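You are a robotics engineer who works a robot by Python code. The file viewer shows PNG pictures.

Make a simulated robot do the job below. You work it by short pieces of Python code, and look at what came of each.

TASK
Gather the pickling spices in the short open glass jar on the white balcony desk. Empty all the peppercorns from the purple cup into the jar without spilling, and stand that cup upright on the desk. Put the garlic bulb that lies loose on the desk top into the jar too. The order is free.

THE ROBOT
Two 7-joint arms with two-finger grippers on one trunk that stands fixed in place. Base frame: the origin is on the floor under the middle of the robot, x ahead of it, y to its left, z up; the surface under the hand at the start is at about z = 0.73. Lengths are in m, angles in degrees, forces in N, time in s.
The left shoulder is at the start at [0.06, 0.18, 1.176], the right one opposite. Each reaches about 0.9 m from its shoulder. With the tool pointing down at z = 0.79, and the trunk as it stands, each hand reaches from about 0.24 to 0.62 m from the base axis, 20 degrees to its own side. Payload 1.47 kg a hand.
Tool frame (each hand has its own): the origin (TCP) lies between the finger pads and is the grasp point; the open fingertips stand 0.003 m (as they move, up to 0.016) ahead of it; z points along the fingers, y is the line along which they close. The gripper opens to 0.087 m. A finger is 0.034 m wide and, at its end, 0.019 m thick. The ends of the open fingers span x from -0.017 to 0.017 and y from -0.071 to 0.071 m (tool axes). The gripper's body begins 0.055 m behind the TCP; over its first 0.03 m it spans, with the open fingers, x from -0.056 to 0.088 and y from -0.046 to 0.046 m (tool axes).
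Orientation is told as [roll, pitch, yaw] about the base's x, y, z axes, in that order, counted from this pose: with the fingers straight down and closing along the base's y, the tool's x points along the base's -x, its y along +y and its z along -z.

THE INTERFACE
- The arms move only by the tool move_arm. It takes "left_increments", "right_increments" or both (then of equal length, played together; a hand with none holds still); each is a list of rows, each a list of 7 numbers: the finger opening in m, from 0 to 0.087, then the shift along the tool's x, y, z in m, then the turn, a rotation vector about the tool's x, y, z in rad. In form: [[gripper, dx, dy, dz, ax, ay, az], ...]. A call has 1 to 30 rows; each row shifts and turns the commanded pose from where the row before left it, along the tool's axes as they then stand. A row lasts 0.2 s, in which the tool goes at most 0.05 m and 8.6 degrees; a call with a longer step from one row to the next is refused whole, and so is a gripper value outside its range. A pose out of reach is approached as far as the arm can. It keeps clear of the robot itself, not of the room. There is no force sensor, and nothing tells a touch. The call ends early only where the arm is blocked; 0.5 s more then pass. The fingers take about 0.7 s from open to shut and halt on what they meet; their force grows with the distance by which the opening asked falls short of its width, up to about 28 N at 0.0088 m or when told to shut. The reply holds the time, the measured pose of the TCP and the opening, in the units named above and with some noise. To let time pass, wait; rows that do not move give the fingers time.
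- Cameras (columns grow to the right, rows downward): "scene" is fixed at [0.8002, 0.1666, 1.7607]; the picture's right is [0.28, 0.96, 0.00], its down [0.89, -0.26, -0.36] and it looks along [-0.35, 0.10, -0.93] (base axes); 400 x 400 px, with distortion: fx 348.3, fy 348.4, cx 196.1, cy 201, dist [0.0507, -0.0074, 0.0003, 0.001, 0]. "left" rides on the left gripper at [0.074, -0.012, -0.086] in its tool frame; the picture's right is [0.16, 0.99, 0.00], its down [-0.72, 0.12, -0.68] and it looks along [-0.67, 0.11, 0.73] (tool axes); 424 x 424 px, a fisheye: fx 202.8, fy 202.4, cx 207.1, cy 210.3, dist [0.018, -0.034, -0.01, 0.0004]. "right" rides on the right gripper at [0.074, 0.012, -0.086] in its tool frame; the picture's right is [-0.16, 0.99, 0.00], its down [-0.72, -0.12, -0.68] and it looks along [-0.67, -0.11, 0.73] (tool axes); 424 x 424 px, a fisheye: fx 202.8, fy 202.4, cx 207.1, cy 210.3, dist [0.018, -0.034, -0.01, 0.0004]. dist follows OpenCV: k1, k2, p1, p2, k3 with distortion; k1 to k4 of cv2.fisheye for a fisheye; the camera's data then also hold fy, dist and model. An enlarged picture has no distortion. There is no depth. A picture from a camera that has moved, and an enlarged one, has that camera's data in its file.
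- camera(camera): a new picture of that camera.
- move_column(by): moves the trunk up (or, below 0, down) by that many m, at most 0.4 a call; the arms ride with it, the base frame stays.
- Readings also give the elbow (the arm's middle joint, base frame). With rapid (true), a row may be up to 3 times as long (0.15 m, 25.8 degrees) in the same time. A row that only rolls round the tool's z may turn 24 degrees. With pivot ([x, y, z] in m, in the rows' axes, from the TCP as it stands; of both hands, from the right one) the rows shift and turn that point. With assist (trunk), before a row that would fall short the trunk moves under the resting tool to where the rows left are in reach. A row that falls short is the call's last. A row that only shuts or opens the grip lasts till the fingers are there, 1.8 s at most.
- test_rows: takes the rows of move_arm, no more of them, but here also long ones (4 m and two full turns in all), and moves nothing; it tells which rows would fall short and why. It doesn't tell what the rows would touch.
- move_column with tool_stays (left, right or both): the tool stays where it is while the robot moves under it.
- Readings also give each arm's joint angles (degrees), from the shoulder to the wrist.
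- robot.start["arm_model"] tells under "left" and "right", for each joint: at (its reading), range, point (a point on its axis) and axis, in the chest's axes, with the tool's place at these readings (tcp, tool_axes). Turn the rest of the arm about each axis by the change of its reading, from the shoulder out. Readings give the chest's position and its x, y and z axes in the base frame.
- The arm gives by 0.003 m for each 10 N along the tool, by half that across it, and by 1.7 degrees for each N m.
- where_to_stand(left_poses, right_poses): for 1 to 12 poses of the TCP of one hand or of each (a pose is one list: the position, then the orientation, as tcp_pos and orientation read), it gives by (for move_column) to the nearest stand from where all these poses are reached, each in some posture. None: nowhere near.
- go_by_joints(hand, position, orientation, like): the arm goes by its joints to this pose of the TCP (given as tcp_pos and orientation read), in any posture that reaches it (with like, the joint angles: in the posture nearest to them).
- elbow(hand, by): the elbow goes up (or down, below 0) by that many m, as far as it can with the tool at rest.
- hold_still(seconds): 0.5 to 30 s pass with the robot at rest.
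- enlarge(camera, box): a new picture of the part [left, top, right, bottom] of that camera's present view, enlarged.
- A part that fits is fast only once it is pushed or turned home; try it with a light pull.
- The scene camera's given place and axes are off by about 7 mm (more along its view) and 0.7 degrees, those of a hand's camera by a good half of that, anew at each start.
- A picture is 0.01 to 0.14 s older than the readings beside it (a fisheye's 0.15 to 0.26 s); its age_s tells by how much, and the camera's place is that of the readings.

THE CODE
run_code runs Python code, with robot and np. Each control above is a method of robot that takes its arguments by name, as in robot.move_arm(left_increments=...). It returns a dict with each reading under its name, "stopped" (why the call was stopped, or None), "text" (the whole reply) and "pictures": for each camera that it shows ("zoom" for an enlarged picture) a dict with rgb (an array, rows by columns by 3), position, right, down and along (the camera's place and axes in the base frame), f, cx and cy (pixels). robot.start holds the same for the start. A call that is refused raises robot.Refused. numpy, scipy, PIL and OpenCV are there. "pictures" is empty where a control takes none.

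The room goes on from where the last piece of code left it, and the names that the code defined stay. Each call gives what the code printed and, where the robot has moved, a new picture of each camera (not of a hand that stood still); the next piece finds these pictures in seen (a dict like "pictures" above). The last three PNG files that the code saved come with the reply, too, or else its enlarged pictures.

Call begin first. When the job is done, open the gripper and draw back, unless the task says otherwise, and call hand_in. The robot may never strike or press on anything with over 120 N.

Request:
begin()

```text
The code runs in /workdir/runs/start0.
time: 0.0
left_tcp_pos: [0.438, 0.4719, 1.1357]
left_orientation: [0.0, 0.0, 0.0]
left_opening: 0.0866
left_joint angles: [24.2, 12.7, -7.3, 101.5, -18.6, 56.7, -22.2]
left_elbow: [0.1664, 0.3476, 1.4824]
right_tcp_pos: [0.5294, -0.0445, 1.1772]
right_orientation: [0.0, 0.0, 0.0]
right_opening: 0.0869
right_joint angles: [-20.3, 29.5, 2.8, 95.6, -22.0, 64.7, 34.0]
right_elbow: [0.2563, -0.2124, 1.4829]
trunk travel left (down, up): [-0.175, 0.055]
chest position: [0.0304, -0.0002, 1.1765]
chest axes: [[1.0, 0.0, 0.0], [0.0, 1.0, 0.0], [0.0, 0.0, 1.0]]
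at 0 s; pictures: scene, right, left
```

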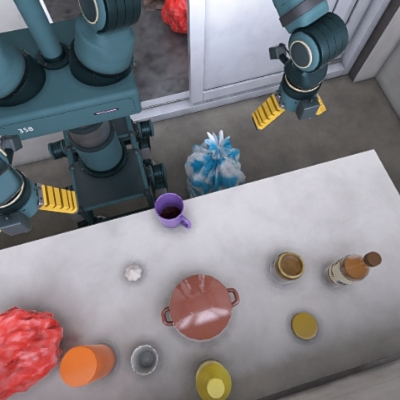

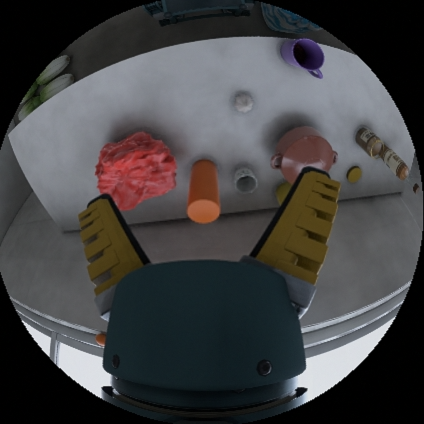

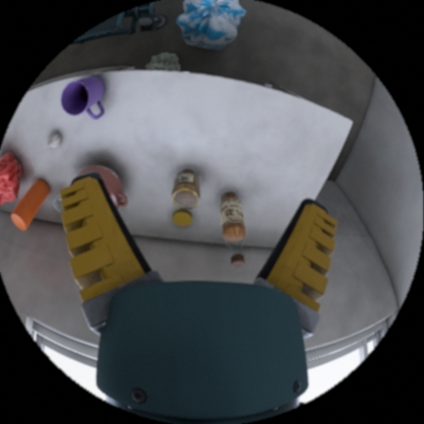

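```python
from PIL import Image
import cv2, time
def save(p,name,scale=1):
    im=Image.fromarray(p['rgb'] if isinstance(p,dict) else p)
    if scale!=1: im=im.resize((int(im.width*scale),int(im.height*scale)),Image.LANCZOS)
    im.save(name)
print(robot.start.keys())
for k,v in robot.start['pictures'].items():
    print(k,{a:(b if a!='rgb' else b.shape) for a,b in v.items()})
r=robot.enlarge(camera='scene',box=[110,180,250,320]); save(r['pictures']['zoom'],'a.png'); 
print({a:(b if a!='rgb' else b.shape) for a,b in r['pictures']['zoom'].items()})
r=robot.enlarge(camera='scene',box=[250,220,400,370]); save(r['pictures']['zoom'],'b.png')
r=robot.enlarge(camera='scene',box=[110,270,240,400]); save(r['pictures']['zoom'],'c.png')
print(robot.start['arm_model'])
```

```text
dict_keys(['stopped', 'text', 'time', 'left_tcp_pos', 'left_orientation', 'left_opening', 'left_joint angles', 'left_elbow', 'right_tcp_pos', 'right_orientation', 'right_opening', 'right_joint angles', 'right_elbow', 'trunk travel left (down, up)', 'chest position', 'chest axes', 'pictures', 'arm_model'])
scene {'position': array([0.8002, 0.1666, 1.7607]), 'right': array([0.2827, 0.9592, 0.    ]), 'down': array([ 0.894 , -0.2635, -0.3624]), 'along': array([-0.3476,  0.1025, -0.932 ]), 'f': 348.3, 'cx': 196.1, 'cy': 201.0, 'fy': 348.4, 'dist': array([ 0.0507, -0.0074,  0.0003,  0.001 ,  0.    ]), 'model': 'radial', 'age_s': 0.093, 'rgb': (400, 400, 3)}
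right {'position': array([ 0.4574, -0.0321,  1.264 ]), 'right': array([0.1584, 0.9874, 0.0019]), 'down': array([ 0.7234, -0.1173,  0.6804]), 'along': array([ 0.672 , -0.1064, -0.7328]), 'f': 202.8, 'cx': 207.1, 'cy': 210.3, 'fy': 202.4, 'dist': array([ 0.018 , -0.034 , -0.01  ,  0.0004]), 'model': 'fisheye', 'age_s': 0.22, 'rgb': (424, 424, 3)}
left {'position': array([0.3637, 0.4599, 1.2219]), 'right': array([-1.577e-01,  9.874e-01,  8.000e-04]), 'down': array([0.7232, 0.1149, 0.681 ]), 'along': array([ 0.6724,  0.1081, -0.7322]), 'f': 202.8, 'cx': 207.1, 'cy': 210.3, 'fy': 202.4, 'dist': array([ 0.018 , -0.034 , -0.01  ,  0.0004]), 'model': 'fisheye', 'age_s': 0.165, 'rgb': (424, 424, 3)}
{'position': array([0.8002, 0.1666, 1.7607]), 'right': array([0.2827, 0.9592, 0.    ]), 'down': array([ 0.894 , -0.2635, -0.3624]), 'along': array([-0.3476,  0.1025, -0.932 ]), 'f': 997.3, 'cx': 246.0, 'cy': 60.6, 'age_s': 0.093, 'rgb': (400, 400, 3)}
{'left': {'at': [24.22, 12.69, -7.28, 101.48, -18.6, 56.7, -22.17], 'range': [[-129.0, 129.0], [-84.0, 118.0], [-147.0, 147.0], [2.0, 147.0], [-164.0, 164.0], [-115.0, 115.0], [-172.0, 172.0]], 'point': [[0.03, 0.1229, -0.1556], [0.03, 0.1797, 0.0], [0.0519, 0.2255, 0.0967], [0.1341, 0.3475, 0.3081], [0.2309, 0.3999, 0.2787], [0.4077, 0.4719, 0.1533], [0.4077, 0.4719, 0.0833]], 'axis': [[0.0, 0.3429, 0.9394], [-0.4103, 0.8567, -0.3127], [-0.2003, -0.4192, -0.8855], [-0.5198, 0.8116, -0.2666], [-0.774, -0.3153, 0.5491], [-0.3773, 0.9261, -0.0001], [0.0, 0.0001, 1.0]], 'slides': [False, False, False, False, False, False, False], 'tcp': [0.4077, 0.4719, -0.0391], 'tool_axes': [[-1.0, 0.0001, 0.0], [0.0001, 1.0, -0.0001], [0.0, -0.0001, -1.0]]}, 'right': {'at': [-20.27, 29.48, 2.84, 95.65, -22.01, 64.71, 34.04], 'range': [[-129.0, 129.0], [-84.0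, 118.0], [-147.0, 147.0], [2.0, 147.0], [-164.0, 164.0], [-115.0, 115.0], [-172.0, 172.0]], 'point': [[0.03, -0.1229, -0.1556], [0.03, -0.1797, 0.0], [0.0804, -0.1948, 0.0957], [0.228, -0.2115, 0.3061], [0.3287, -0.1604, 0.2916], [0.4999, -0.0447, 0.1941], [0.4999, -0.0447, 0.1241]], 'axis': [[0.0, 0.3429, -0.9394], [-0.3465, 0.8812, 0.3217], [0.4616, -0.1384, 0.8762], [-0.3865, 0.8577, 0.339], [0.7491, 0.5064, -0.4271], [-0.5599, 0.8285, 0.0002], [0.0, 0.0003, -1.0]], 'slides': [False, False, False, False, False, False, False], 'tcp': [0.4999, -0.0446, 0.0017], 'tool_axes': [[-1.0, -0.0001, 0.0], [-0.0001, 1.0, 0.0003], [0.0, 0.0003, -1.0]]}}
at 0 s; pictures: a.png, b.png, c.png
```

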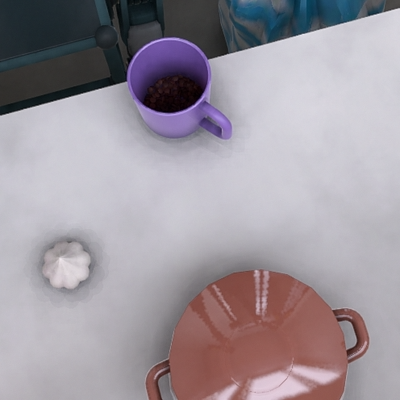

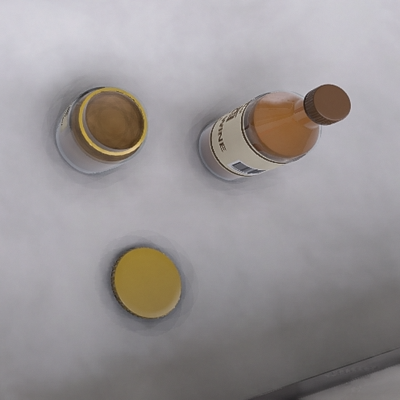

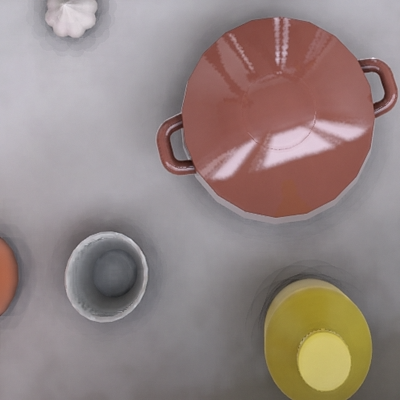

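```python
def zoom(cam,box,name=None,scale=1):
    r=robot.enlarge(camera=cam,box=box); p=r['pictures']['zoom']
    if name: save(p,name,scale)
    return p
a=zoom('scene',[255,232,322,299]); b=zoom('scene',[112,326,179,393]); c=zoom('scene',[140,180,207,247])
save(np.hstack([a['rgb'],b['rgb'],c['rgb']]),'a.png')
a=zoom('left',[150,155,260,265]); b=zoom('right',[210,145,280,215]); c=zoom('right',[265,20,340,95])
save(np.hstack([a['rgb'],b['rgb'],c['rgb']]),'b.png')
a=zoom('left',[40,55,130,145]); b=zoom('right',[340,110,424,194]); c=zoom('right',[0,20,180,200])
save(np.hstack([a['rgb'],b['rgb'],c['rgb']]),'c.png')
```

```text
at 0 s; pictures: a.png, b.png, c.png
```

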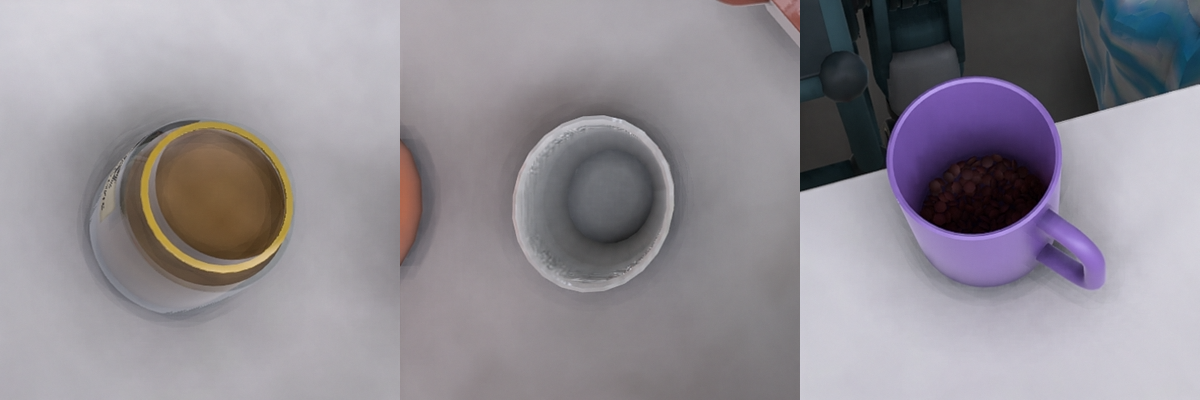

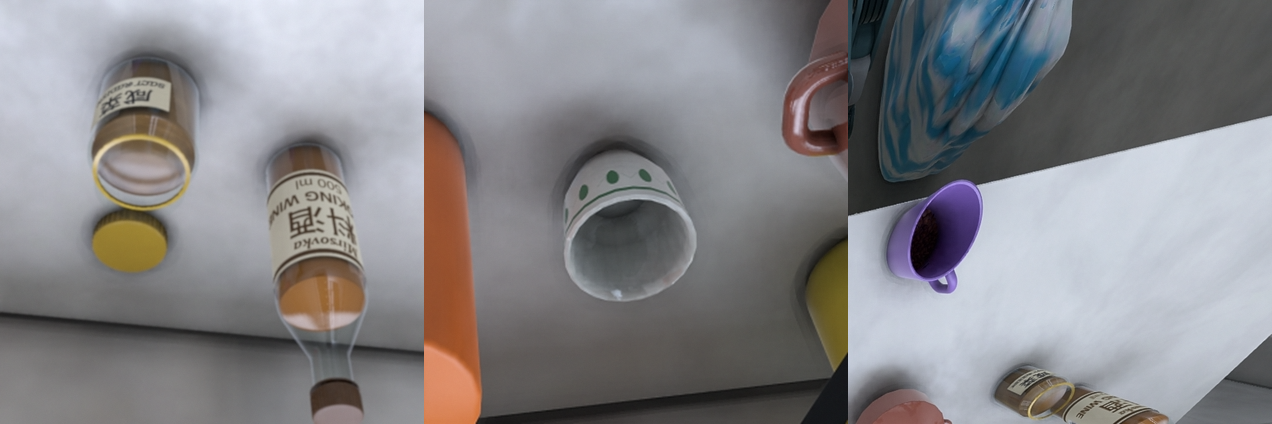

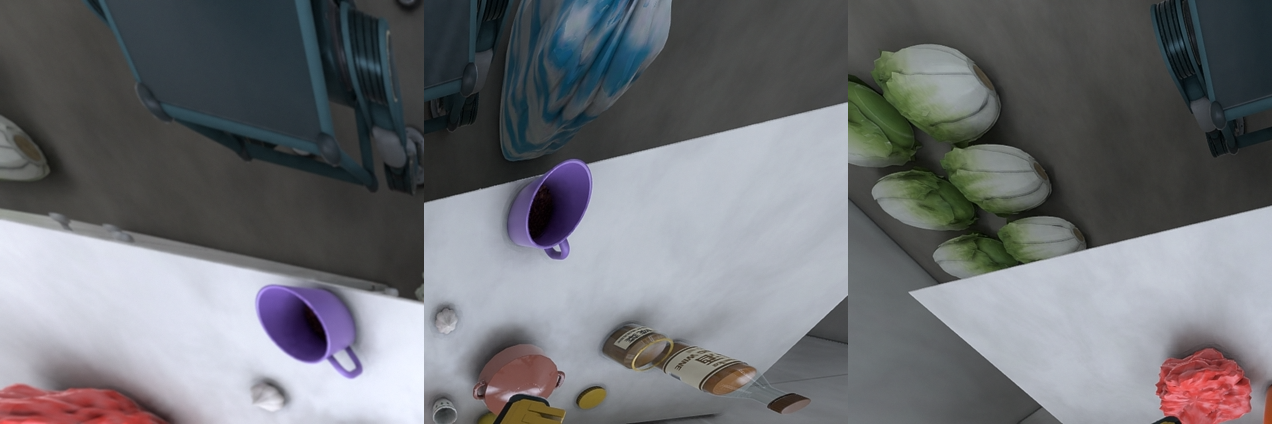

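```python
from scipy.spatial.transform import Rotation as Rot
from scipy.optimize import least_squares
np.set_printoptions(precision=4,suppress=True)
def camR(p): return np.array([p['right'],p['down'],p['along']])
def ray(p,u,v):
    K=np.array([[p['f'],0,p['cx']],[0,p.get('fy',p['f']),p['cy']],[0,0,1.]])
    pt=np.array([[[u,v]]],float)
    m=p.get('model')
    if m=='fisheye':
        x=(u-K[0,2])/K[0,0]; y=(v-K[1,2])/K[1,1]; td=np.hypot(x,y); k=p['dist']; t=td
        for i in range(20):
            t-= (t*(1+k[0]*t**2+k[1]*t**4+k[2]*t**6+k[3]*t**8)-td)/(1+3*k[0]*t**2+5*k[1]*t**4+7*k[2]*t**6+9*k[3]*t**8)
        d=np.array([np.sin(t)*x/td,np.sin(t)*y/td,np.cos(t)])
    elif m=='radial':
        n=cv2.undistortPoints(pt,K,np.array(p['dist']))[0,0]; d=np.array([n[0],n[1],1])
    else: d=np.array([(u-K[0,2])/K[0,0],(v-K[1,2])/K[1,1],1])
    d=camR(p).T@d
    return np.array(p['position']),d/np.linalg.norm(d)
def proj(p,X):
    X=np.atleast_2d(X); c=(X-p['position'])@camR(p).T
    m=p.get('model'); fx=p['f']; fy=p.get('fy',fx)
    if m=='fisheye':
        r=np.hypot(c[:,0],c[:,1]); t=np.arctan2(r,c[:,2]); k=p['dist']
        td=t*(1+k[0]*t**2+k[1]*t**4+k[2]*t**6+k[3]*t**8)
        x=c[:,0]/r*td; y=c[:,1]/r*td
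    else:
        x=c[:,0]/c[:,2]; y=c[:,1]/c[:,2]
        if m=='radial':
            k1,k2,p1,p2,k3=p['dist']; r2=x*x+y*y; s=1+k1*r2+k2*r2**2+k3*r2**3
            x,y=x*s+2*p1*x*y+p2*(r2+2*x*x), y*s+p1*(r2+2*y*y)+2*p2*x*y
    return np.c_[fx*x+p['cx'],fy*y+p['cy']]
def onz(p,u,v,z):
    o,d=ray(p,u,v); return o+d*(z-o[2])/d[2]
def tri(*rays):
    A=np.zeros((3,3)); b=np.zeros(3)
    for o,d in rays:
        M=np.eye(3)-np.outer(d,d); A+=M; b+=M@o
    X=np.linalg.solve(A,b)
    return X,[float(np.linalg.norm(np.cross(X-o,d))) for o,d in rays]
S=robot.start['pictures']
sj=zoom('scene',[255,232,322,299]); sc=zoom('scene',[140,180,207,247]); lj=zoom('left',[150,155,260,265]); lc=zoom('left',[40,55,130,145]); rc=zoom('right',[340,110,424,194]); rc2=zoom('right',[265,20,340,95])
print('jar rim',tri(ray(sj,218,197),ray(lj,142,171),ray(rc,652-424,350)))
print('cup rim',tri(ray(sc,175,158),ray(lc,292,323),ray(rc,557-424,203),ray(rc2,947-848,230)))
print('garlic',tri(ray(S['scene'],133,272),ray(S['right'],243,101),ray(lc,267,395)))
print('lid',tri(ray(S['scene'],305,325),ray(lj,129,246),ray(rc,593-424,398)))
for uv in [(374,150),(170,204),(0,251)]: print(onz(S['scene'],*uv,0.73))
for n,uv in dict(pot=(200,307),teacup=(145,359),orange=(80,367),yellow=(215,388),wine=(372,259)).items(): print(n,onz(S['scene'],*uv,0.80))
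print('wine',tri(ray(S['scene'],372,259),ray(S['left'],237,261)))
print('orange',tri(ray(S['scene'],78,367),ray(S['right'],204,211)))
print('pot',tri(ray(S['scene'],200,305),ray(S['right'],306,153)))
```

```text
jar rim (array([0.6967, 0.4609, 0.8167]), [0.004193618597442137, 0.006221443007740027, 0.007977250779963876])
cup rim (array([0.4438, 0.1884, 0.8276]), [0.0039022822071678575, 0.002666837604650119, 0.0029104901583801093, 0.001741378009997552])
garlic (array([0.58  , 0.0403, 0.7521]), [0.002842311513585089, 0.00373445198549234, 0.0023283655527394096])
lid (array([0.8513, 0.4565, 0.7443]), [0.0036725898570828257, 0.00402039559725496, 0.004797409673346676])
[0.4084 0.8969 0.73  ]
[0.4022 0.1979 0.73  ]
[ 0.4037 -0.3232  0.73  ]
pot [0.7321 0.1973 0.8   ]
teacup [0.811  0.0305 0.8   ]
orange [ 0.7818 -0.1266  0.8   ]
yellow [0.9203 0.1787 0.8   ]
wine [0.7418 0.6865 0.8   ]
wine (array([0.7518, 0.5953, 0.9641]), [0.002106808591759877, 0.002106808591759858])
orange (array([ 0.7823, -0.0936,  0.9121]), [0.00278897773857962, 0.002788977738579707])
pot (array([0.7248, 0.2014, 0.7882]), [0.0027539965294535924, 0.0027539965294537303])
at 0 s; pictures: 017_zoom.png, 018_zoom.png, 019_zoom.png
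```

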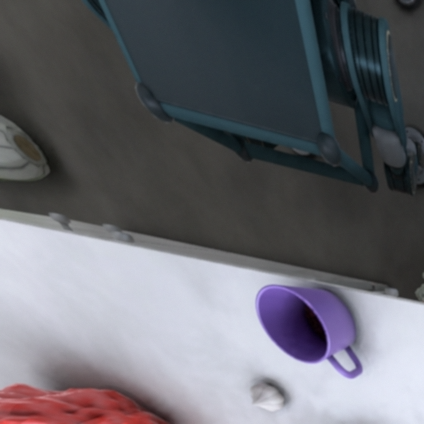

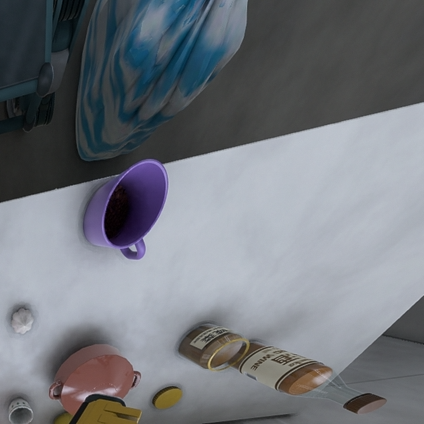

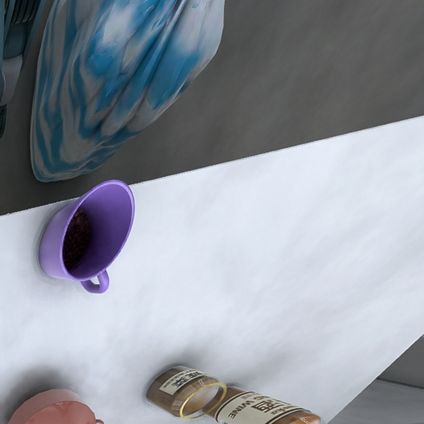

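```python
R0=np.diag([-1.,1,-1])
def o2R(o): return Rot.from_euler('xyz',o,degrees=True).as_matrix()@R0
def R2o(R): return Rot.from_matrix(R@R0).as_euler('xyz',degrees=True)
ST={'last':robot.start}
def upd(r):
    ST['last']=r; return r
def pose(h):
    r=ST['last']; return np.array(r[h+'_tcp_pos']),o2R(r[h+'_orientation'])
GR={'left':0.087,'right':0.087}
def rows_from(p,R,poses,g):
    rows=[]
    for (p2,R2) in poses:
        d=R.T@(p2-p); a=Rot.from_matrix(R.T@R2).as_rotvec()
        rows.append([float(g),*map(float,d),*map(float,a)]); p,R=p2,R2
    return rows
def interp(p,R,p2,R2,v=0.03,w=6,ease=True):
    p2=np.array(p2,float); rv=Rot.from_matrix(R.T@R2).as_rotvec()
    n=max(np.linalg.norm(p2-p)/v,np.degrees(np.linalg.norm(rv))/w)
    if ease:
        n=max(2,int(np.ceil(n*1.35))); t=np.arange(1,n+1)/n
        a=0.25; s=np.where(t<a,t*t/(2*a*(1-a)),np.where(t>1-a,1-(1-t)**2/(2*a*(1-a)),(t-a/2)/(1-a)))
    else:
        n=max(1,int(np.ceil(n))); s=np.arange(1,n+1)/n
    return [(p+(p2-p)*x,R@Rot.from_rotvec(rv*x).as_matrix()) for x in s]
def show(h):
    r=ST['last']; print('t',r['time'],h,r[h+'_tcp_pos'],r[h+'_orientation'],'open',r[h+'_opening'],'q',r[h+'_joint angles'],'elbow',r[h+'_elbow'],'chest',r['chest position'][2],'stopped',r['stopped'])
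def play(h,poses,g=None,start=None,**kw):
    if g is not None: GR[h]=g
    p,R=start if start is not None else pose(h)
    rows=rows_from(p,R,poses,GR[h])
    for i in range(0,len(rows),30):
        r=upd(robot.move_arm(**{h+'_increments':rows[i:i+30]},**kw))
        if r['stopped']: print('STOP',r['text']); break
    show(h); return r
def goto(h,p2,R2=None,v=0.03,w=6,g=None,**kw):
    p,R=pose(h)
    if R2 is None: R2=R
    R2=np.array(R2,float)
    if R2.shape==(3,): R2=o2R(R2)
    return play(h,interp(p,R,p2,R2,v,w),g,**kw)
def test(h,targets):
    p,R=pose(h)
    ps=[(np.array(a,float),o2R(b) if np.shape(b)==(3,) else b) for a,b in targets]
    r=robot.test_rows(**{h+'_increments':rows_from(p,R,ps,GR[h])}); print(r['text']); return r
def cam(c): return robot.camera(camera=c)['pictures'][c]
test('left',[([0.58,0.42,0.98],[0,0,15])])
r=goto('left',[0.58,0.42,0.98],[0,0,15])
print(r['text'])
```

```text
every row is in reach
t 2.4 left [0.5787, 0.4189, 0.9818] [0.1, -0.1, 14.8] open 0.0866 q [17.5, 42.2, -9.2, 84.0, -16.8, 46.9, 1.6] elbow [0.3187, 0.3464, 1.3747] chest 1.1765 stopped None
time: 2.4
left_tcp_pos: [0.5787, 0.4189, 0.9818]
left_orientation: [0.1, -0.1, 14.8]
left_opening: 0.0866
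left_joint angles: [17.5, 42.2, -9.2, 84.0, -16.8, 46.9, 1.6]
left_elbow: [0.3187, 0.3464, 1.3747]
right_tcp_pos: [0.5293, -0.0446, 1.1773]
right_orientation: [0.0, 0.0, 0.0]
right_opening: 0.0869
right_joint angles: [-20.3, 29.5, 2.8, 95.7, -22.0, 64.7, 34.0]
right_elbow: [0.2585, -0.212, 1.4814]
left joints allow a turn about the tool's z of: [200.0, -220.0]
trunk travel left (down, up): [-0.175, 0.055]
chest position: [0.0303, -0.0002, 1.1765]
chest axes: [[1.0, 0.0, 0.0001], [0.0, 1.0, 0.0], [-0.0001, 0.0, 1.0]]
at 2 s; pictures: scene, left
```

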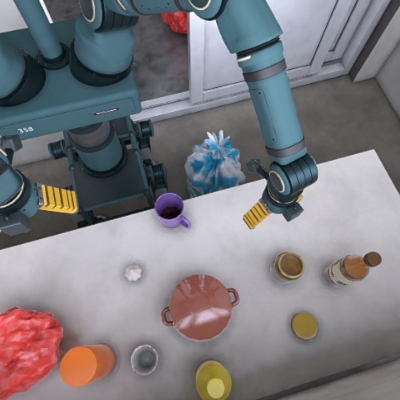

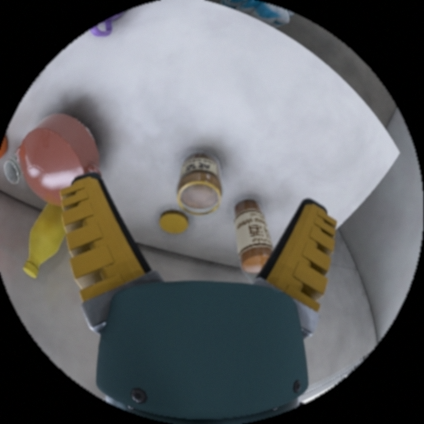

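```python
J=[]
p=zoom('left',[160,140,240,220],'a.png',2); J.append(p)
goto('left',[0.60,0.43,0.88],[0,0,15])
robot.hold_still(seconds=0.5)
p=zoom('left',[135,150,275,290],'b.png',2); J.append(p)
```

```text
t 3.8 left [0.6006, 0.4312, 0.8773] [0.0, 0.0, 15.1] open 0.0866 q [21.7, 56.5, -8.8, 73.3, -15.9, 42.8, 0.1] elbow [0.3605, 0.3553, 1.291] chest 1.1765 stopped None
at 4 s; pictures: scene, left, a.png, b.png
```

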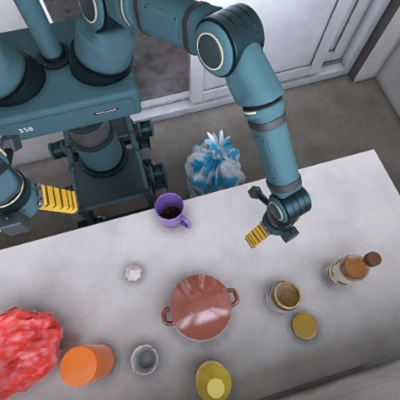

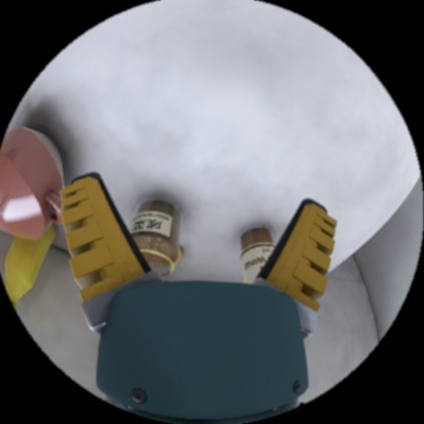

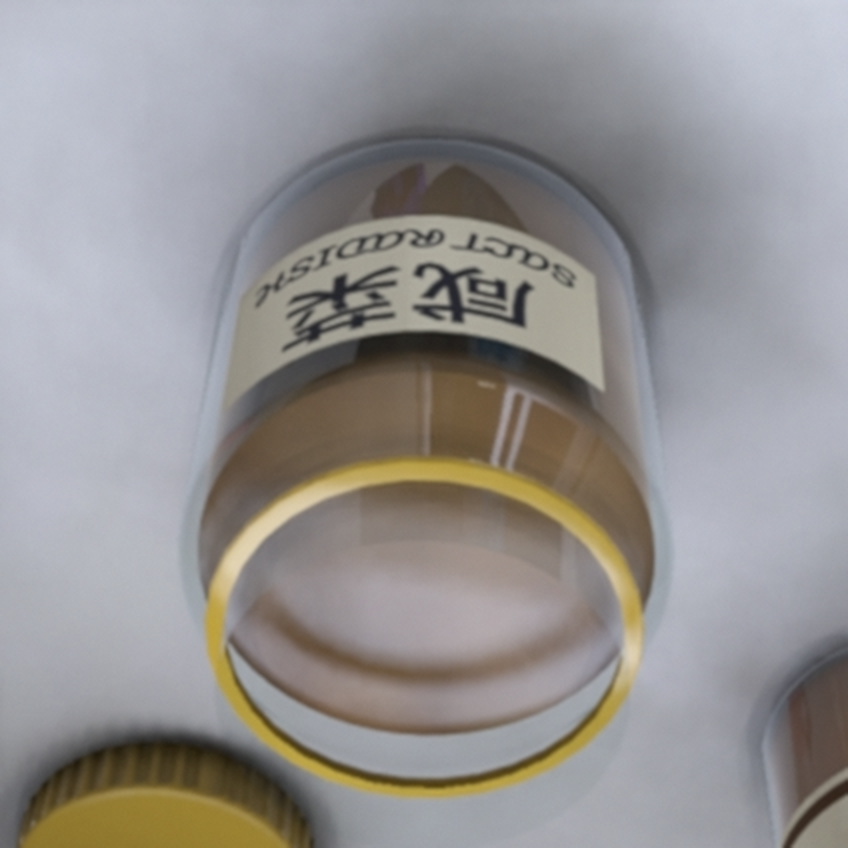

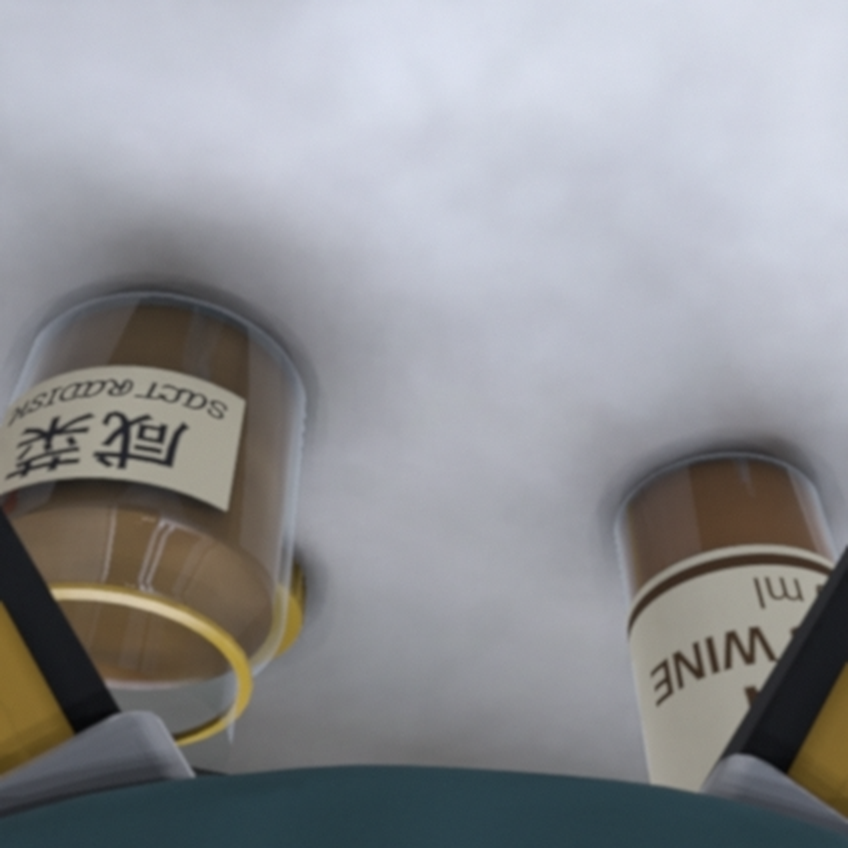

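```python
a=zoom('scene',[225,195,365,335])
upd(robot.hold_still(seconds=2))
b=zoom('scene',[225,195,365,335])
c=zoom('scene',[253,265,320,332])
save(np.hstack([a['rgb'],b['rgb'],c['rgb']]),'a.png')
show('left')
print(onz(S['scene'],287,294,0.817),onz(S['scene'],289,265,0.817))
```

```text
t 6.3 left [0.6006, 0.4309, 0.8777] [0.1, 0.0, 15.1] open 0.0866 q [21.6, 56.4, -8.8, 73.4, -15.9, 42.6, 0.2] elbow [0.3582, 0.3563, 1.2933] chest 1.1765 stopped None
[0.7657 0.4246 0.817 ] [0.6968 0.4584 0.817 ]
at 6 s; pictures: scene, a.png
```

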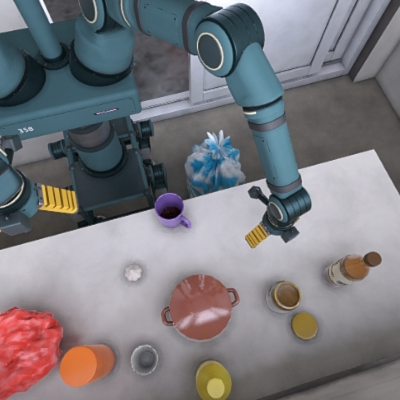

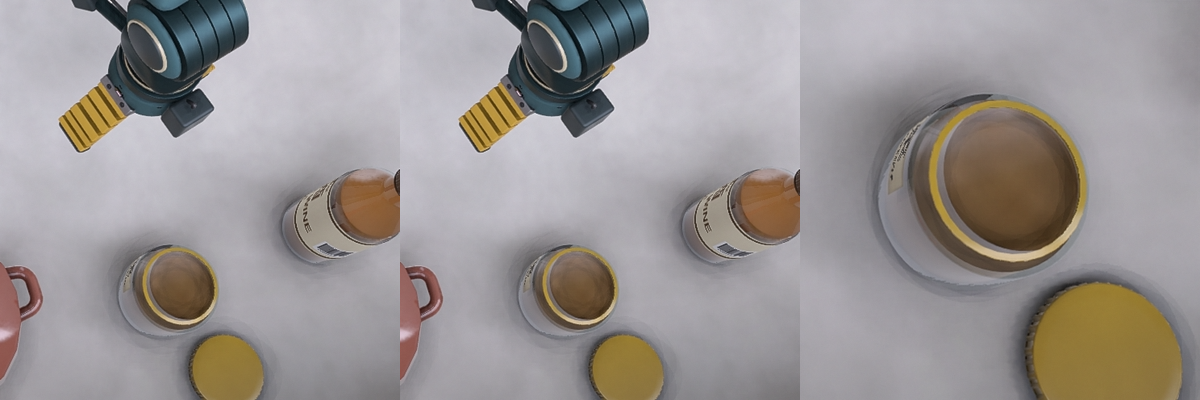

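```python
def zoomat(camn,X,half,name=None,scale=1):
    p=cam(camn); u,v=proj(p,X)[0]; W=p['rgb'].shape[0]
    u=int(round(min(max(u,half),W-half))); v=int(round(min(max(v,half),W-half)))
    return zoom(camn,[u-half,v-half,u+half,v+half],name,scale)
jar=np.array([0.766,0.425,0.817])
J=[]
goto('left',[0.58,0.42,0.95],[0,0,0]); upd(robot.hold_still(seconds=0.6))
J.append(zoomat('left',jar-[0,0,.02],45))
goto('left',[0.66,0.38,1.02],[0,-10,10]); upd(robot.hold_still(seconds=0.6))
J.append(zoomat('left',jar-[0,0,.02],45))
goto('left',[0.76,0.40,0.98],[0,-30,10]); upd(robot.hold_still(seconds=0.6))
J.append(zoomat('left',jar-[0,0,.02],55))
save(np.hstack([j['rgb'] for j in J]),'a.png')
```

```text
t 7.5 left [0.5824, 0.4205, 0.949] [-0.1, -0.2, 0.2] open 0.0866 q [20.8, 45.5, -5.9, 82.7, -19.7, 45.0, -11.2] elbow [0.3257, 0.3571, 1.3544] chest 1.1765 stopped None
t 9.7 left [0.6579, 0.3779, 1.0222] [0.1, -9.8, 10.1] open 0.0866 q [12.0, 44.4, -7.6, 75.9, -17.5, 45.3, 2.4] elbow [0.3353, 0.3162, 1.3734] chest 1.1765 stopped None
t 11.9 left [0.7614, 0.4006, 0.9804] [0.0, -30.1, 10.0] open 0.0866 q [15.7, 57.0, -5.6, 61.2, -17.5, 26.7, 0.5] elbow [0.3705, 0.3236, 1.3017] chest 1.1766 stopped None
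at 12 s; pictures: scene, left, a.png
```

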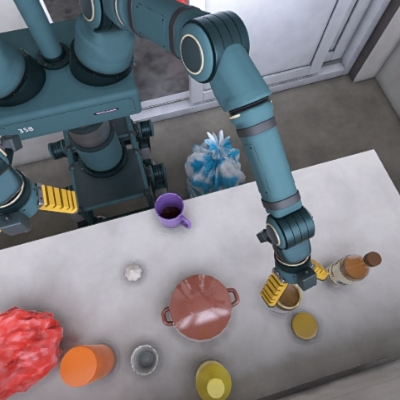

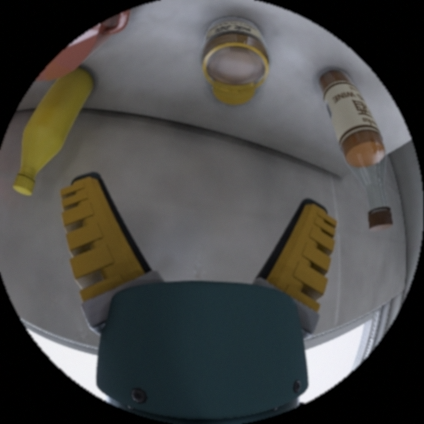

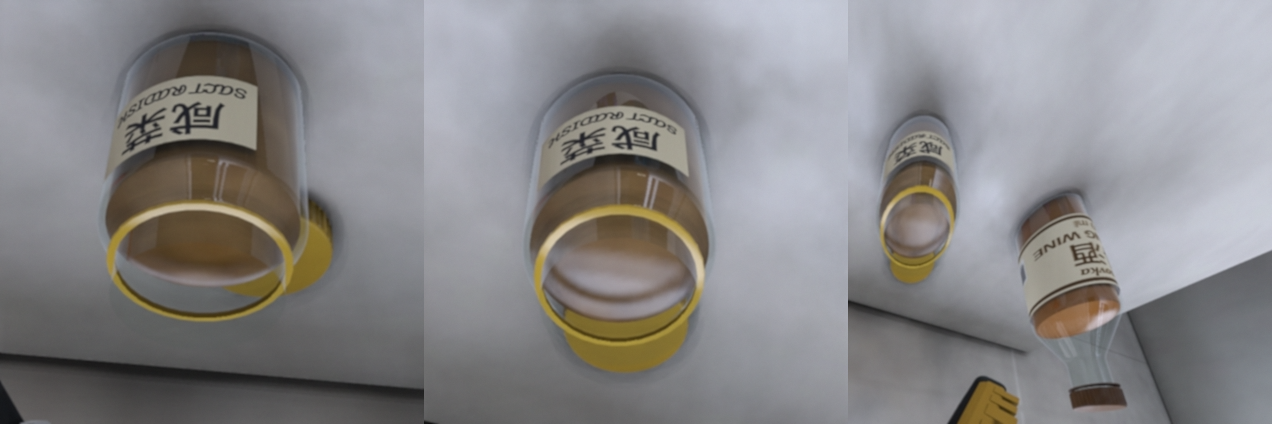

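```python
def circ(c,r,n=72,R=np.eye(3)):
    t=np.linspace(0,2*np.pi,n,endpoint=False)
    return np.array(c)+(np.c_[r*np.cos(t),r*np.sin(t),0*t])@R.T
def overlay(p,curves,scale=2,col=(255,0,0)):
    im=cv2.resize(p['rgb'],None,fx=scale,fy=scale,interpolation=cv2.INTER_CUBIC).copy()
    for c in curves:
        for u,v in proj(p,c):
            if abs(u)<5000 and abs(v)<5000: cv2.circle(im,(int(round((u+.5)*scale-.5)),int(round((v+.5)*scale-.5))),1,col,-1)
    return im
def fitcirc(obs,x0):
    def f(x):
        out=[]
        for p,pts in obs:
            for u,v in pts:
                X=onz(p,u,v,x[2]); out.append(np.hypot(X[0]-x[0],X[1]-x[1])-x[3])
        return out
    s=least_squares(f,x0); return s.x,np.std(s.fun)
def yellowpts(p,c,r,tol=0.007):
    im=p['rgb'].astype(float); hsv=cv2.cvtColor(p['rgb'],cv2.COLOR_RGB2HSV)
    m=(hsv[...,0]>19)&(hsv[...,0]<32)&(hsv[...,1]>110)&(hsv[...,2]>110)
    vs,us=np.nonzero(m); pts=[]
    for u,v in list(zip(us,vs))[::5]:
        X=onz(p,u,v,c[2])
        if abs(np.hypot(*(X-c)[:2])-r)<tol: pts.append((u,v))
    return pts
obs=[(J[0],[(106,262),(297,258),(200,201),(200,322)]),(J[1],[(109,270),(283,272),(196,206),(196,341)]),(J[2],[(32,228),(107,222),(70,186),(68,264)])]
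x,e=fitcirc(obs,[*jar,0.035]); print(x,e)
save(np.hstack([overlay(j,[circ(x[:3],x[3]),circ(x[:3],x[3]-0.0035),circ([x[0],x[1],0.73],0.041)],1) for j in J]),'a.png',1.3)
```

```text
[0.7649 0.4209 0.8283 0.0333] 0.0014364738361492837
at 12 s; pictures: a.png
```

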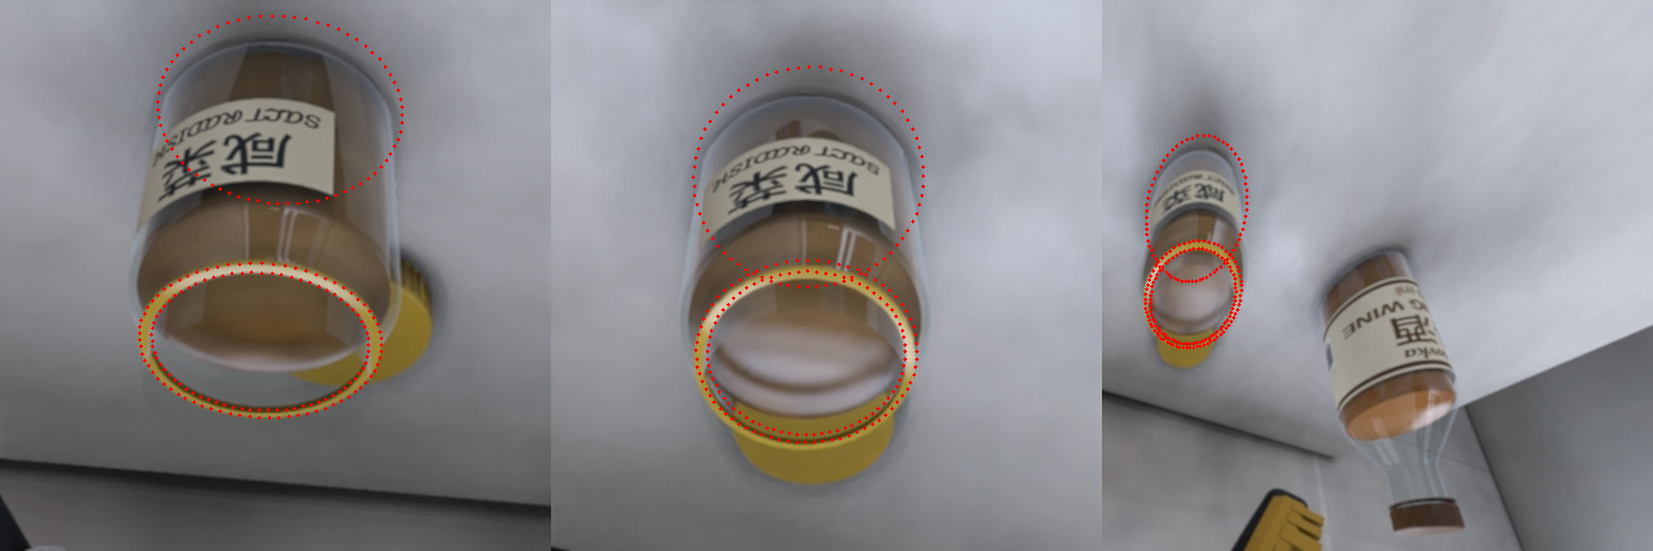

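```python
jar=np.array([0.7649,0.4209,0.828]); cup=np.array([0.444,0.188,0.828])
C=[]
goto('left',[0.55,0.33,1.02],[0,0,0])
goto('left',[0.42,0.20,0.97],[0,25,0]); upd(robot.hold_still(seconds=0.6))
C.append(zoomat('left',cup-[0,0,.03],65))
goto('left',[0.33,0.19,0.92],[0,0,0]); upd(robot.hold_still(seconds=0.6))
C.append(zoomat('left',cup-[0,0,.03],70))
goto('left',[0.40,0.30,0.92],[0,0,-60]); upd(robot.hold_still(seconds=0.6))
C.append(zoomat('left',cup-[0,0,.03],70))
save(np.hstack([j['rgb'] for j in C]),'a.png',1.3)
```

```text
t 14.9 left [0.5492, 0.3301, 1.0224] [-0.2, -0.1, 0.0] open 0.0866 q [8.1, 33.4, -8.8, 98.8, -20.7, 44.5, -1.0] elbow [0.2888, 0.3137, 1.4305] chest 1.1765 stopped None
t 17.1 left [0.4178, 0.1987, 0.9658] [-0.1, 24.9, -0.2] open 0.0866 q [-2.0, 39.3, -7.3, 114.8, -19.6, 52.4, 15.3] elbow [0.3199, 0.2625, 1.4215] chest 1.1757 stopped None
t 19.4 left [0.3329, 0.19, 0.9202] [0.3, 0.1, 0.0] open 0.0866 q [-25.5, 39.7, -33.9, 145.6, -38.9, -0.9, 37.1] elbow [0.3026, 0.1852, 1.4516] chest 1.1756 stopped None
t 23.1 left [0.3979, 0.3012, 0.9212] [-0.2, -0.4, -59.8] open 0.0866 q [18.8, 31.4, -3.6, 129.9, -56.3, 19.7, -28.0] elbow [0.2681, 0.3467, 1.421] chest 1.1757 stopped None
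at 24 s; pictures: scene, left, a.png
```

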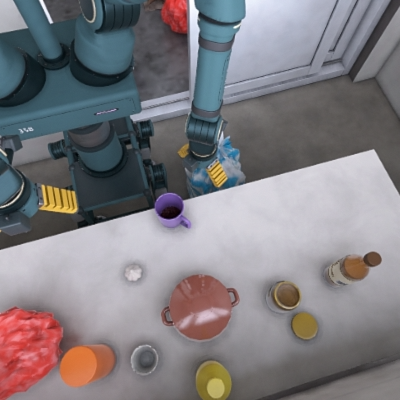

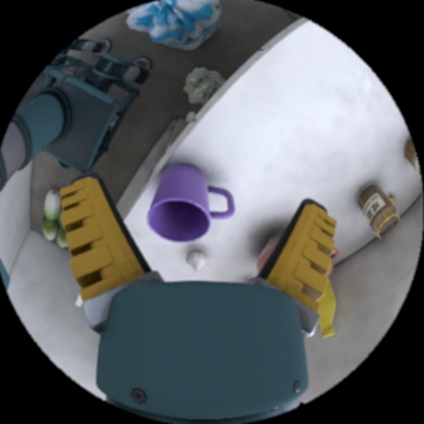

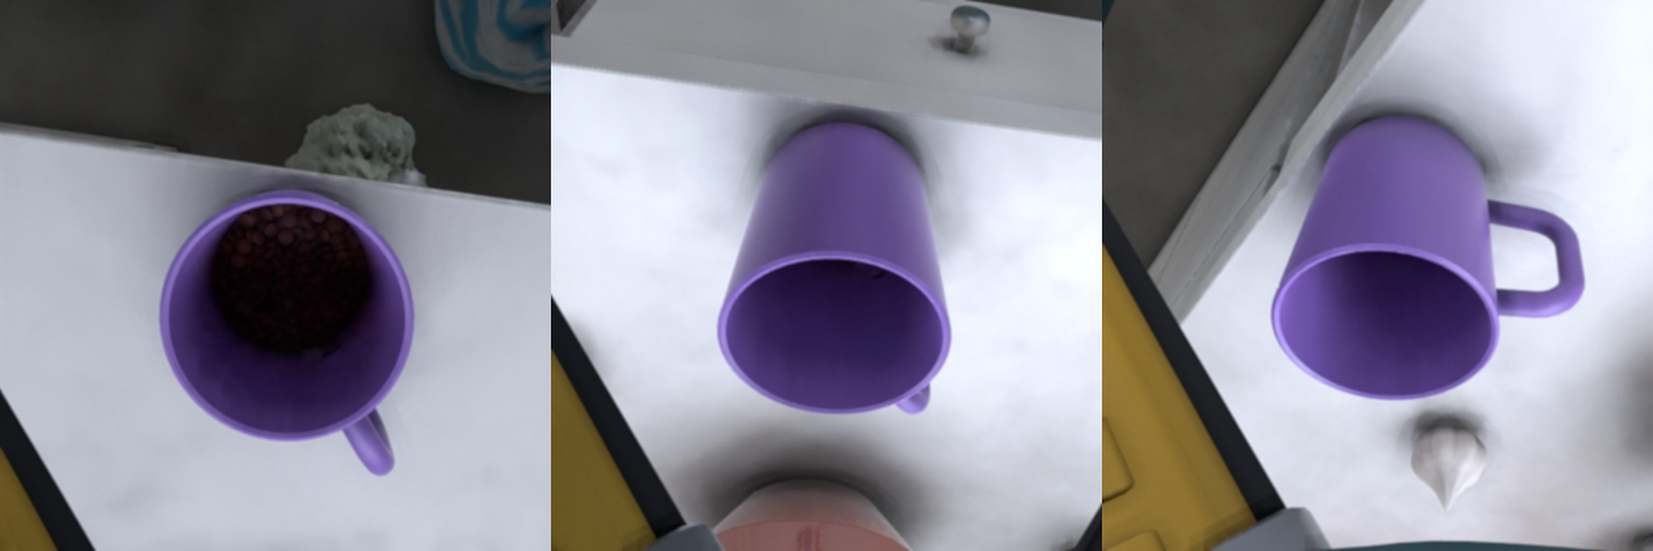

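```python
k=1/1.3
obs=[(C[0],np.array([(160,315),(414,315),(287,190),(287,441)])*k),
     (C[1],(np.array([(718,332),(951,332),(835,252),(835,414)])-[551.2,0])*k),
     (C[2],(np.array([(1272,315),(1499,325),(1380,243),(1392,400)])-[1102.4,0])*k)]
x,e=fitcirc(obs,[*cup,0.04]); print(x,e)
def purple(p):
    hsv=cv2.cvtColor(p['rgb'],cv2.COLOR_RGB2HSV)
    return ((hsv[...,0]>122)&(hsv[...,0]<145)&(hsv[...,1]>70)).astype(np.uint8)
cupfit=x
save(np.hstack([overlay(j,[circ(x[:3],x[3]),circ([x[0],x[1],0.735],0.036)],1) for j in C]),'a.png',1.3)
# handle tip
print(tri(ray(C[0],378*k,462*k),ray(C[1],(915-551.2)*k,402*k),ray(C[2],(1570-1102.4)*k,298*k)))
# desk edge
for p,pts in [(C[0],[(0,124),(550,206)]),(C[1],[(0,66),(549,140)])]:
    print([onz(p,u*k,v*k,0.735) for u,v in pts])
```

```text
[0.4459 0.1889 0.829  0.0416] 0.0016364452707409165
(array([0.502 , 0.2289, 0.8067]), [0.0013067697658648428, 0.0008340820272972959, 0.0018922242411942892])
[array([0.403 , 0.0631, 0.735 ]), array([0.4041, 0.2969, 0.735 ])]
[array([0.4052, 0.0666, 0.735 ]), array([0.4031, 0.2944, 0.735 ])]
at 24 s; pictures: a.png
```

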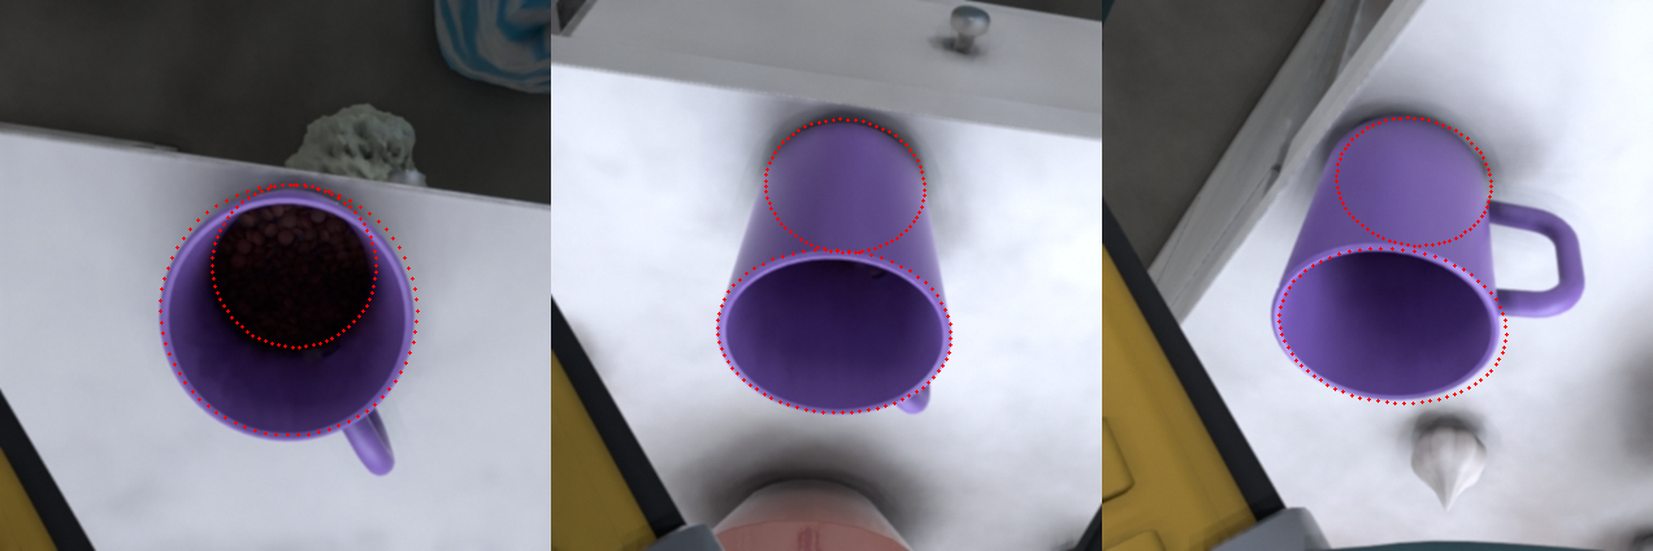

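```python
def toolR_from_cam(p):  # not needed for zooms: store tool pose with each picture
    pass
TP={'C':[([0.4178,0.1987,0.9658],[-0.1,24.9,-0.2]),([0.3329,0.19,0.9202],[0.3,0.1,0.0]),([0.3979,0.3012,0.9212],[-0.2,-0.4,-59.8])],
    'J':[([0.5824,0.4205,0.949],[-0.1,-0.2,0.2]),([0.6579,0.3779,1.0222],[0.1,-9.8,10.1]),([0.7614,0.4006,0.9804],[0.0,-30.1,10.0])]}
for n,L in (('C',C),('J',J)):
    for p,(a,b) in zip(L,TP[n]): p['toolR']=o2R(b)
def corr(p,he):
    Rt=p.get('toolR',np.eye(3)); dR=Rt@Rot.from_rotvec(he[:3]).as_matrix()@Rt.T
    q=dict(p); q['position']=p['position']+Rt@he[3:6]
    for k_ in ('right','down','along'): q[k_]=dR@p[k_]
    return q
def silh(p,n=120):
    m=purple(p); m=cv2.morphologyEx(m,cv2.MORPH_OPEN,np.ones((3,3),np.uint8))
    cs,_=cv2.findContours(m,cv2.RETR_EXTERNAL,cv2.CHAIN_APPROX_NONE); c=max(cs,key=cv2.contourArea)[:,0].astype(float)
    cen=c.mean(0); c=c+0.5*(c-cen)/np.linalg.norm(c-cen,axis=1)[:,None]
    return c[np.linspace(0,len(c)-1,n).astype(int)]
from scipy.spatial import ConvexHull
def hulld(P,pts):
    h=ConvexHull(P).equations
    return (pts@h[:,:2].T+h[:,2]).max(1)
def ringpts(p,c,r):
    hsv=cv2.cvtColor(p['rgb'],cv2.COLOR_RGB2HSV).astype(np.float32); im=p['rgb'].astype(np.float32)
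    ye=(im[...,0]+im[...,1])/2-im[...,2]
    out=[]
    for t in np.linspace(0,2*np.pi,48,endpoint=False):
        rs=np.linspace(r-0.006,r+0.006,49); X=np.c_[c[0]+rs*np.cos(t),c[1]+rs*np.sin(t),c[2]+0*rs]
        uv=proj(p,X).astype(np.float32)
        y=cv2.remap(ye,uv[None,:,0],uv[None,:,1],cv2.INTER_LINEAR)[0]
        pk=y.max(); 
        if y[0]>0.55*pk or y[-1]>0.55*pk: continue
        w=np.clip(y-0.6*pk,0,None); out.append((uv*w[:,None]).sum(0)/w.sum())
    return np.array(out)
def circd(P,pts):
    return hulld(P,pts)
CS=[silh(p) for p in C]; JS=[ringpts(p,jar,0.0318) for p in J]
print([len(a) for a in JS])
sc=zoom('scene',[140,180,207,247]); sj=zoom('scene',[253,265,320,332]); scS=silh(sc); sjS=ringpts(sj,np.array([0.766,0.422,0.828]),0.0318); print(len(sjS))
def cupP(p,c): return proj(p,np.vstack([circ(c[:3],c[3]),circ([c[0],c[1],c[4]],c[5])]))
def res(x):
    he=x[:6]; hs=x[6:12]; c=x[12:18]; j=x[18:22]; out=[]
    for p,s in zip(C,CS): out+=list(hulld(cupP(corr(p,he),c),s))
    for p,s in zip(J,JS): out+=list(1.5*hulld(proj(corr(p,he),circ(j[:3],j[3])),s))
    out+=list(hulld(cupP(corr(sc,hs),c),scS)); out+=list(1.5*hulld(proj(corr(sj,hs),circ(j[:3],j[3])),sjS))
    out=np.array(out); out=np.sign(out)*np.sqrt(np.log1p((out/1.0)**2))*0.5
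    return np.r_[out,he[:3]/0.005,he[3:]/0.0025,hs[:3]/0.008,hs[3:]/0.006]
x0=np.r_[np.zeros(12),0.4459,0.1889,0.829,0.0416,0.738,0.037,*jar,0.0318]
s=least_squares(res,x0,x_scale=0.001); x=s.x; print(x[:6],x[6:12],'\ncup',x[12:18],'\njar',x[18:])
HE={'left':x[:6].copy(),'scene':x[6:12].copy(),'right':np.zeros(6)}; cupm=x[12:18].copy(); jarm=x[18:].copy()
c=cupm
save(np.hstack([overlay(corr(j,HE['left']),[circ(c[:3],c[3]),circ([c[0],c[1],c[4]],c[5])],1) for j in C]+[np.pad(overlay(corr(sc,HE['scene']),[circ(c[:3],c[3]),circ([c[0],c[1],c[4]],c[5])],1),((0,24),(0,0),(0,0)))]),'a.png',1.1)
save(np.hstack([overlay(corr(j,HE['left']),[circ(jarm[:3],jarm[3]),circ([jarm[0],jarm[1],0.735],0.037)],1) for j in J]+[np.pad(overlay(corr(sj,HE['scene']),[circ(jarm[:3],jarm[3]),circ([jarm[0],jarm[1],0.735],0.037)],1),((0,24),(0,0),(0,0)))]),'b.png',1.1)
```

```text
[37, 37, 36]
38
[-0.0004  0.0051  0.0003  0.0019  0.0039  0.0026] [ 0.0019  0.0019  0.0033 -0.0005  0.0013 -0.0085] 
cup [0.4447 0.1924 0.8241 0.0419 0.7244 0.0335] 
jar [0.7656 0.4249 0.8213 0.0323]
at 24 s; pictures: a.png, b.png
```

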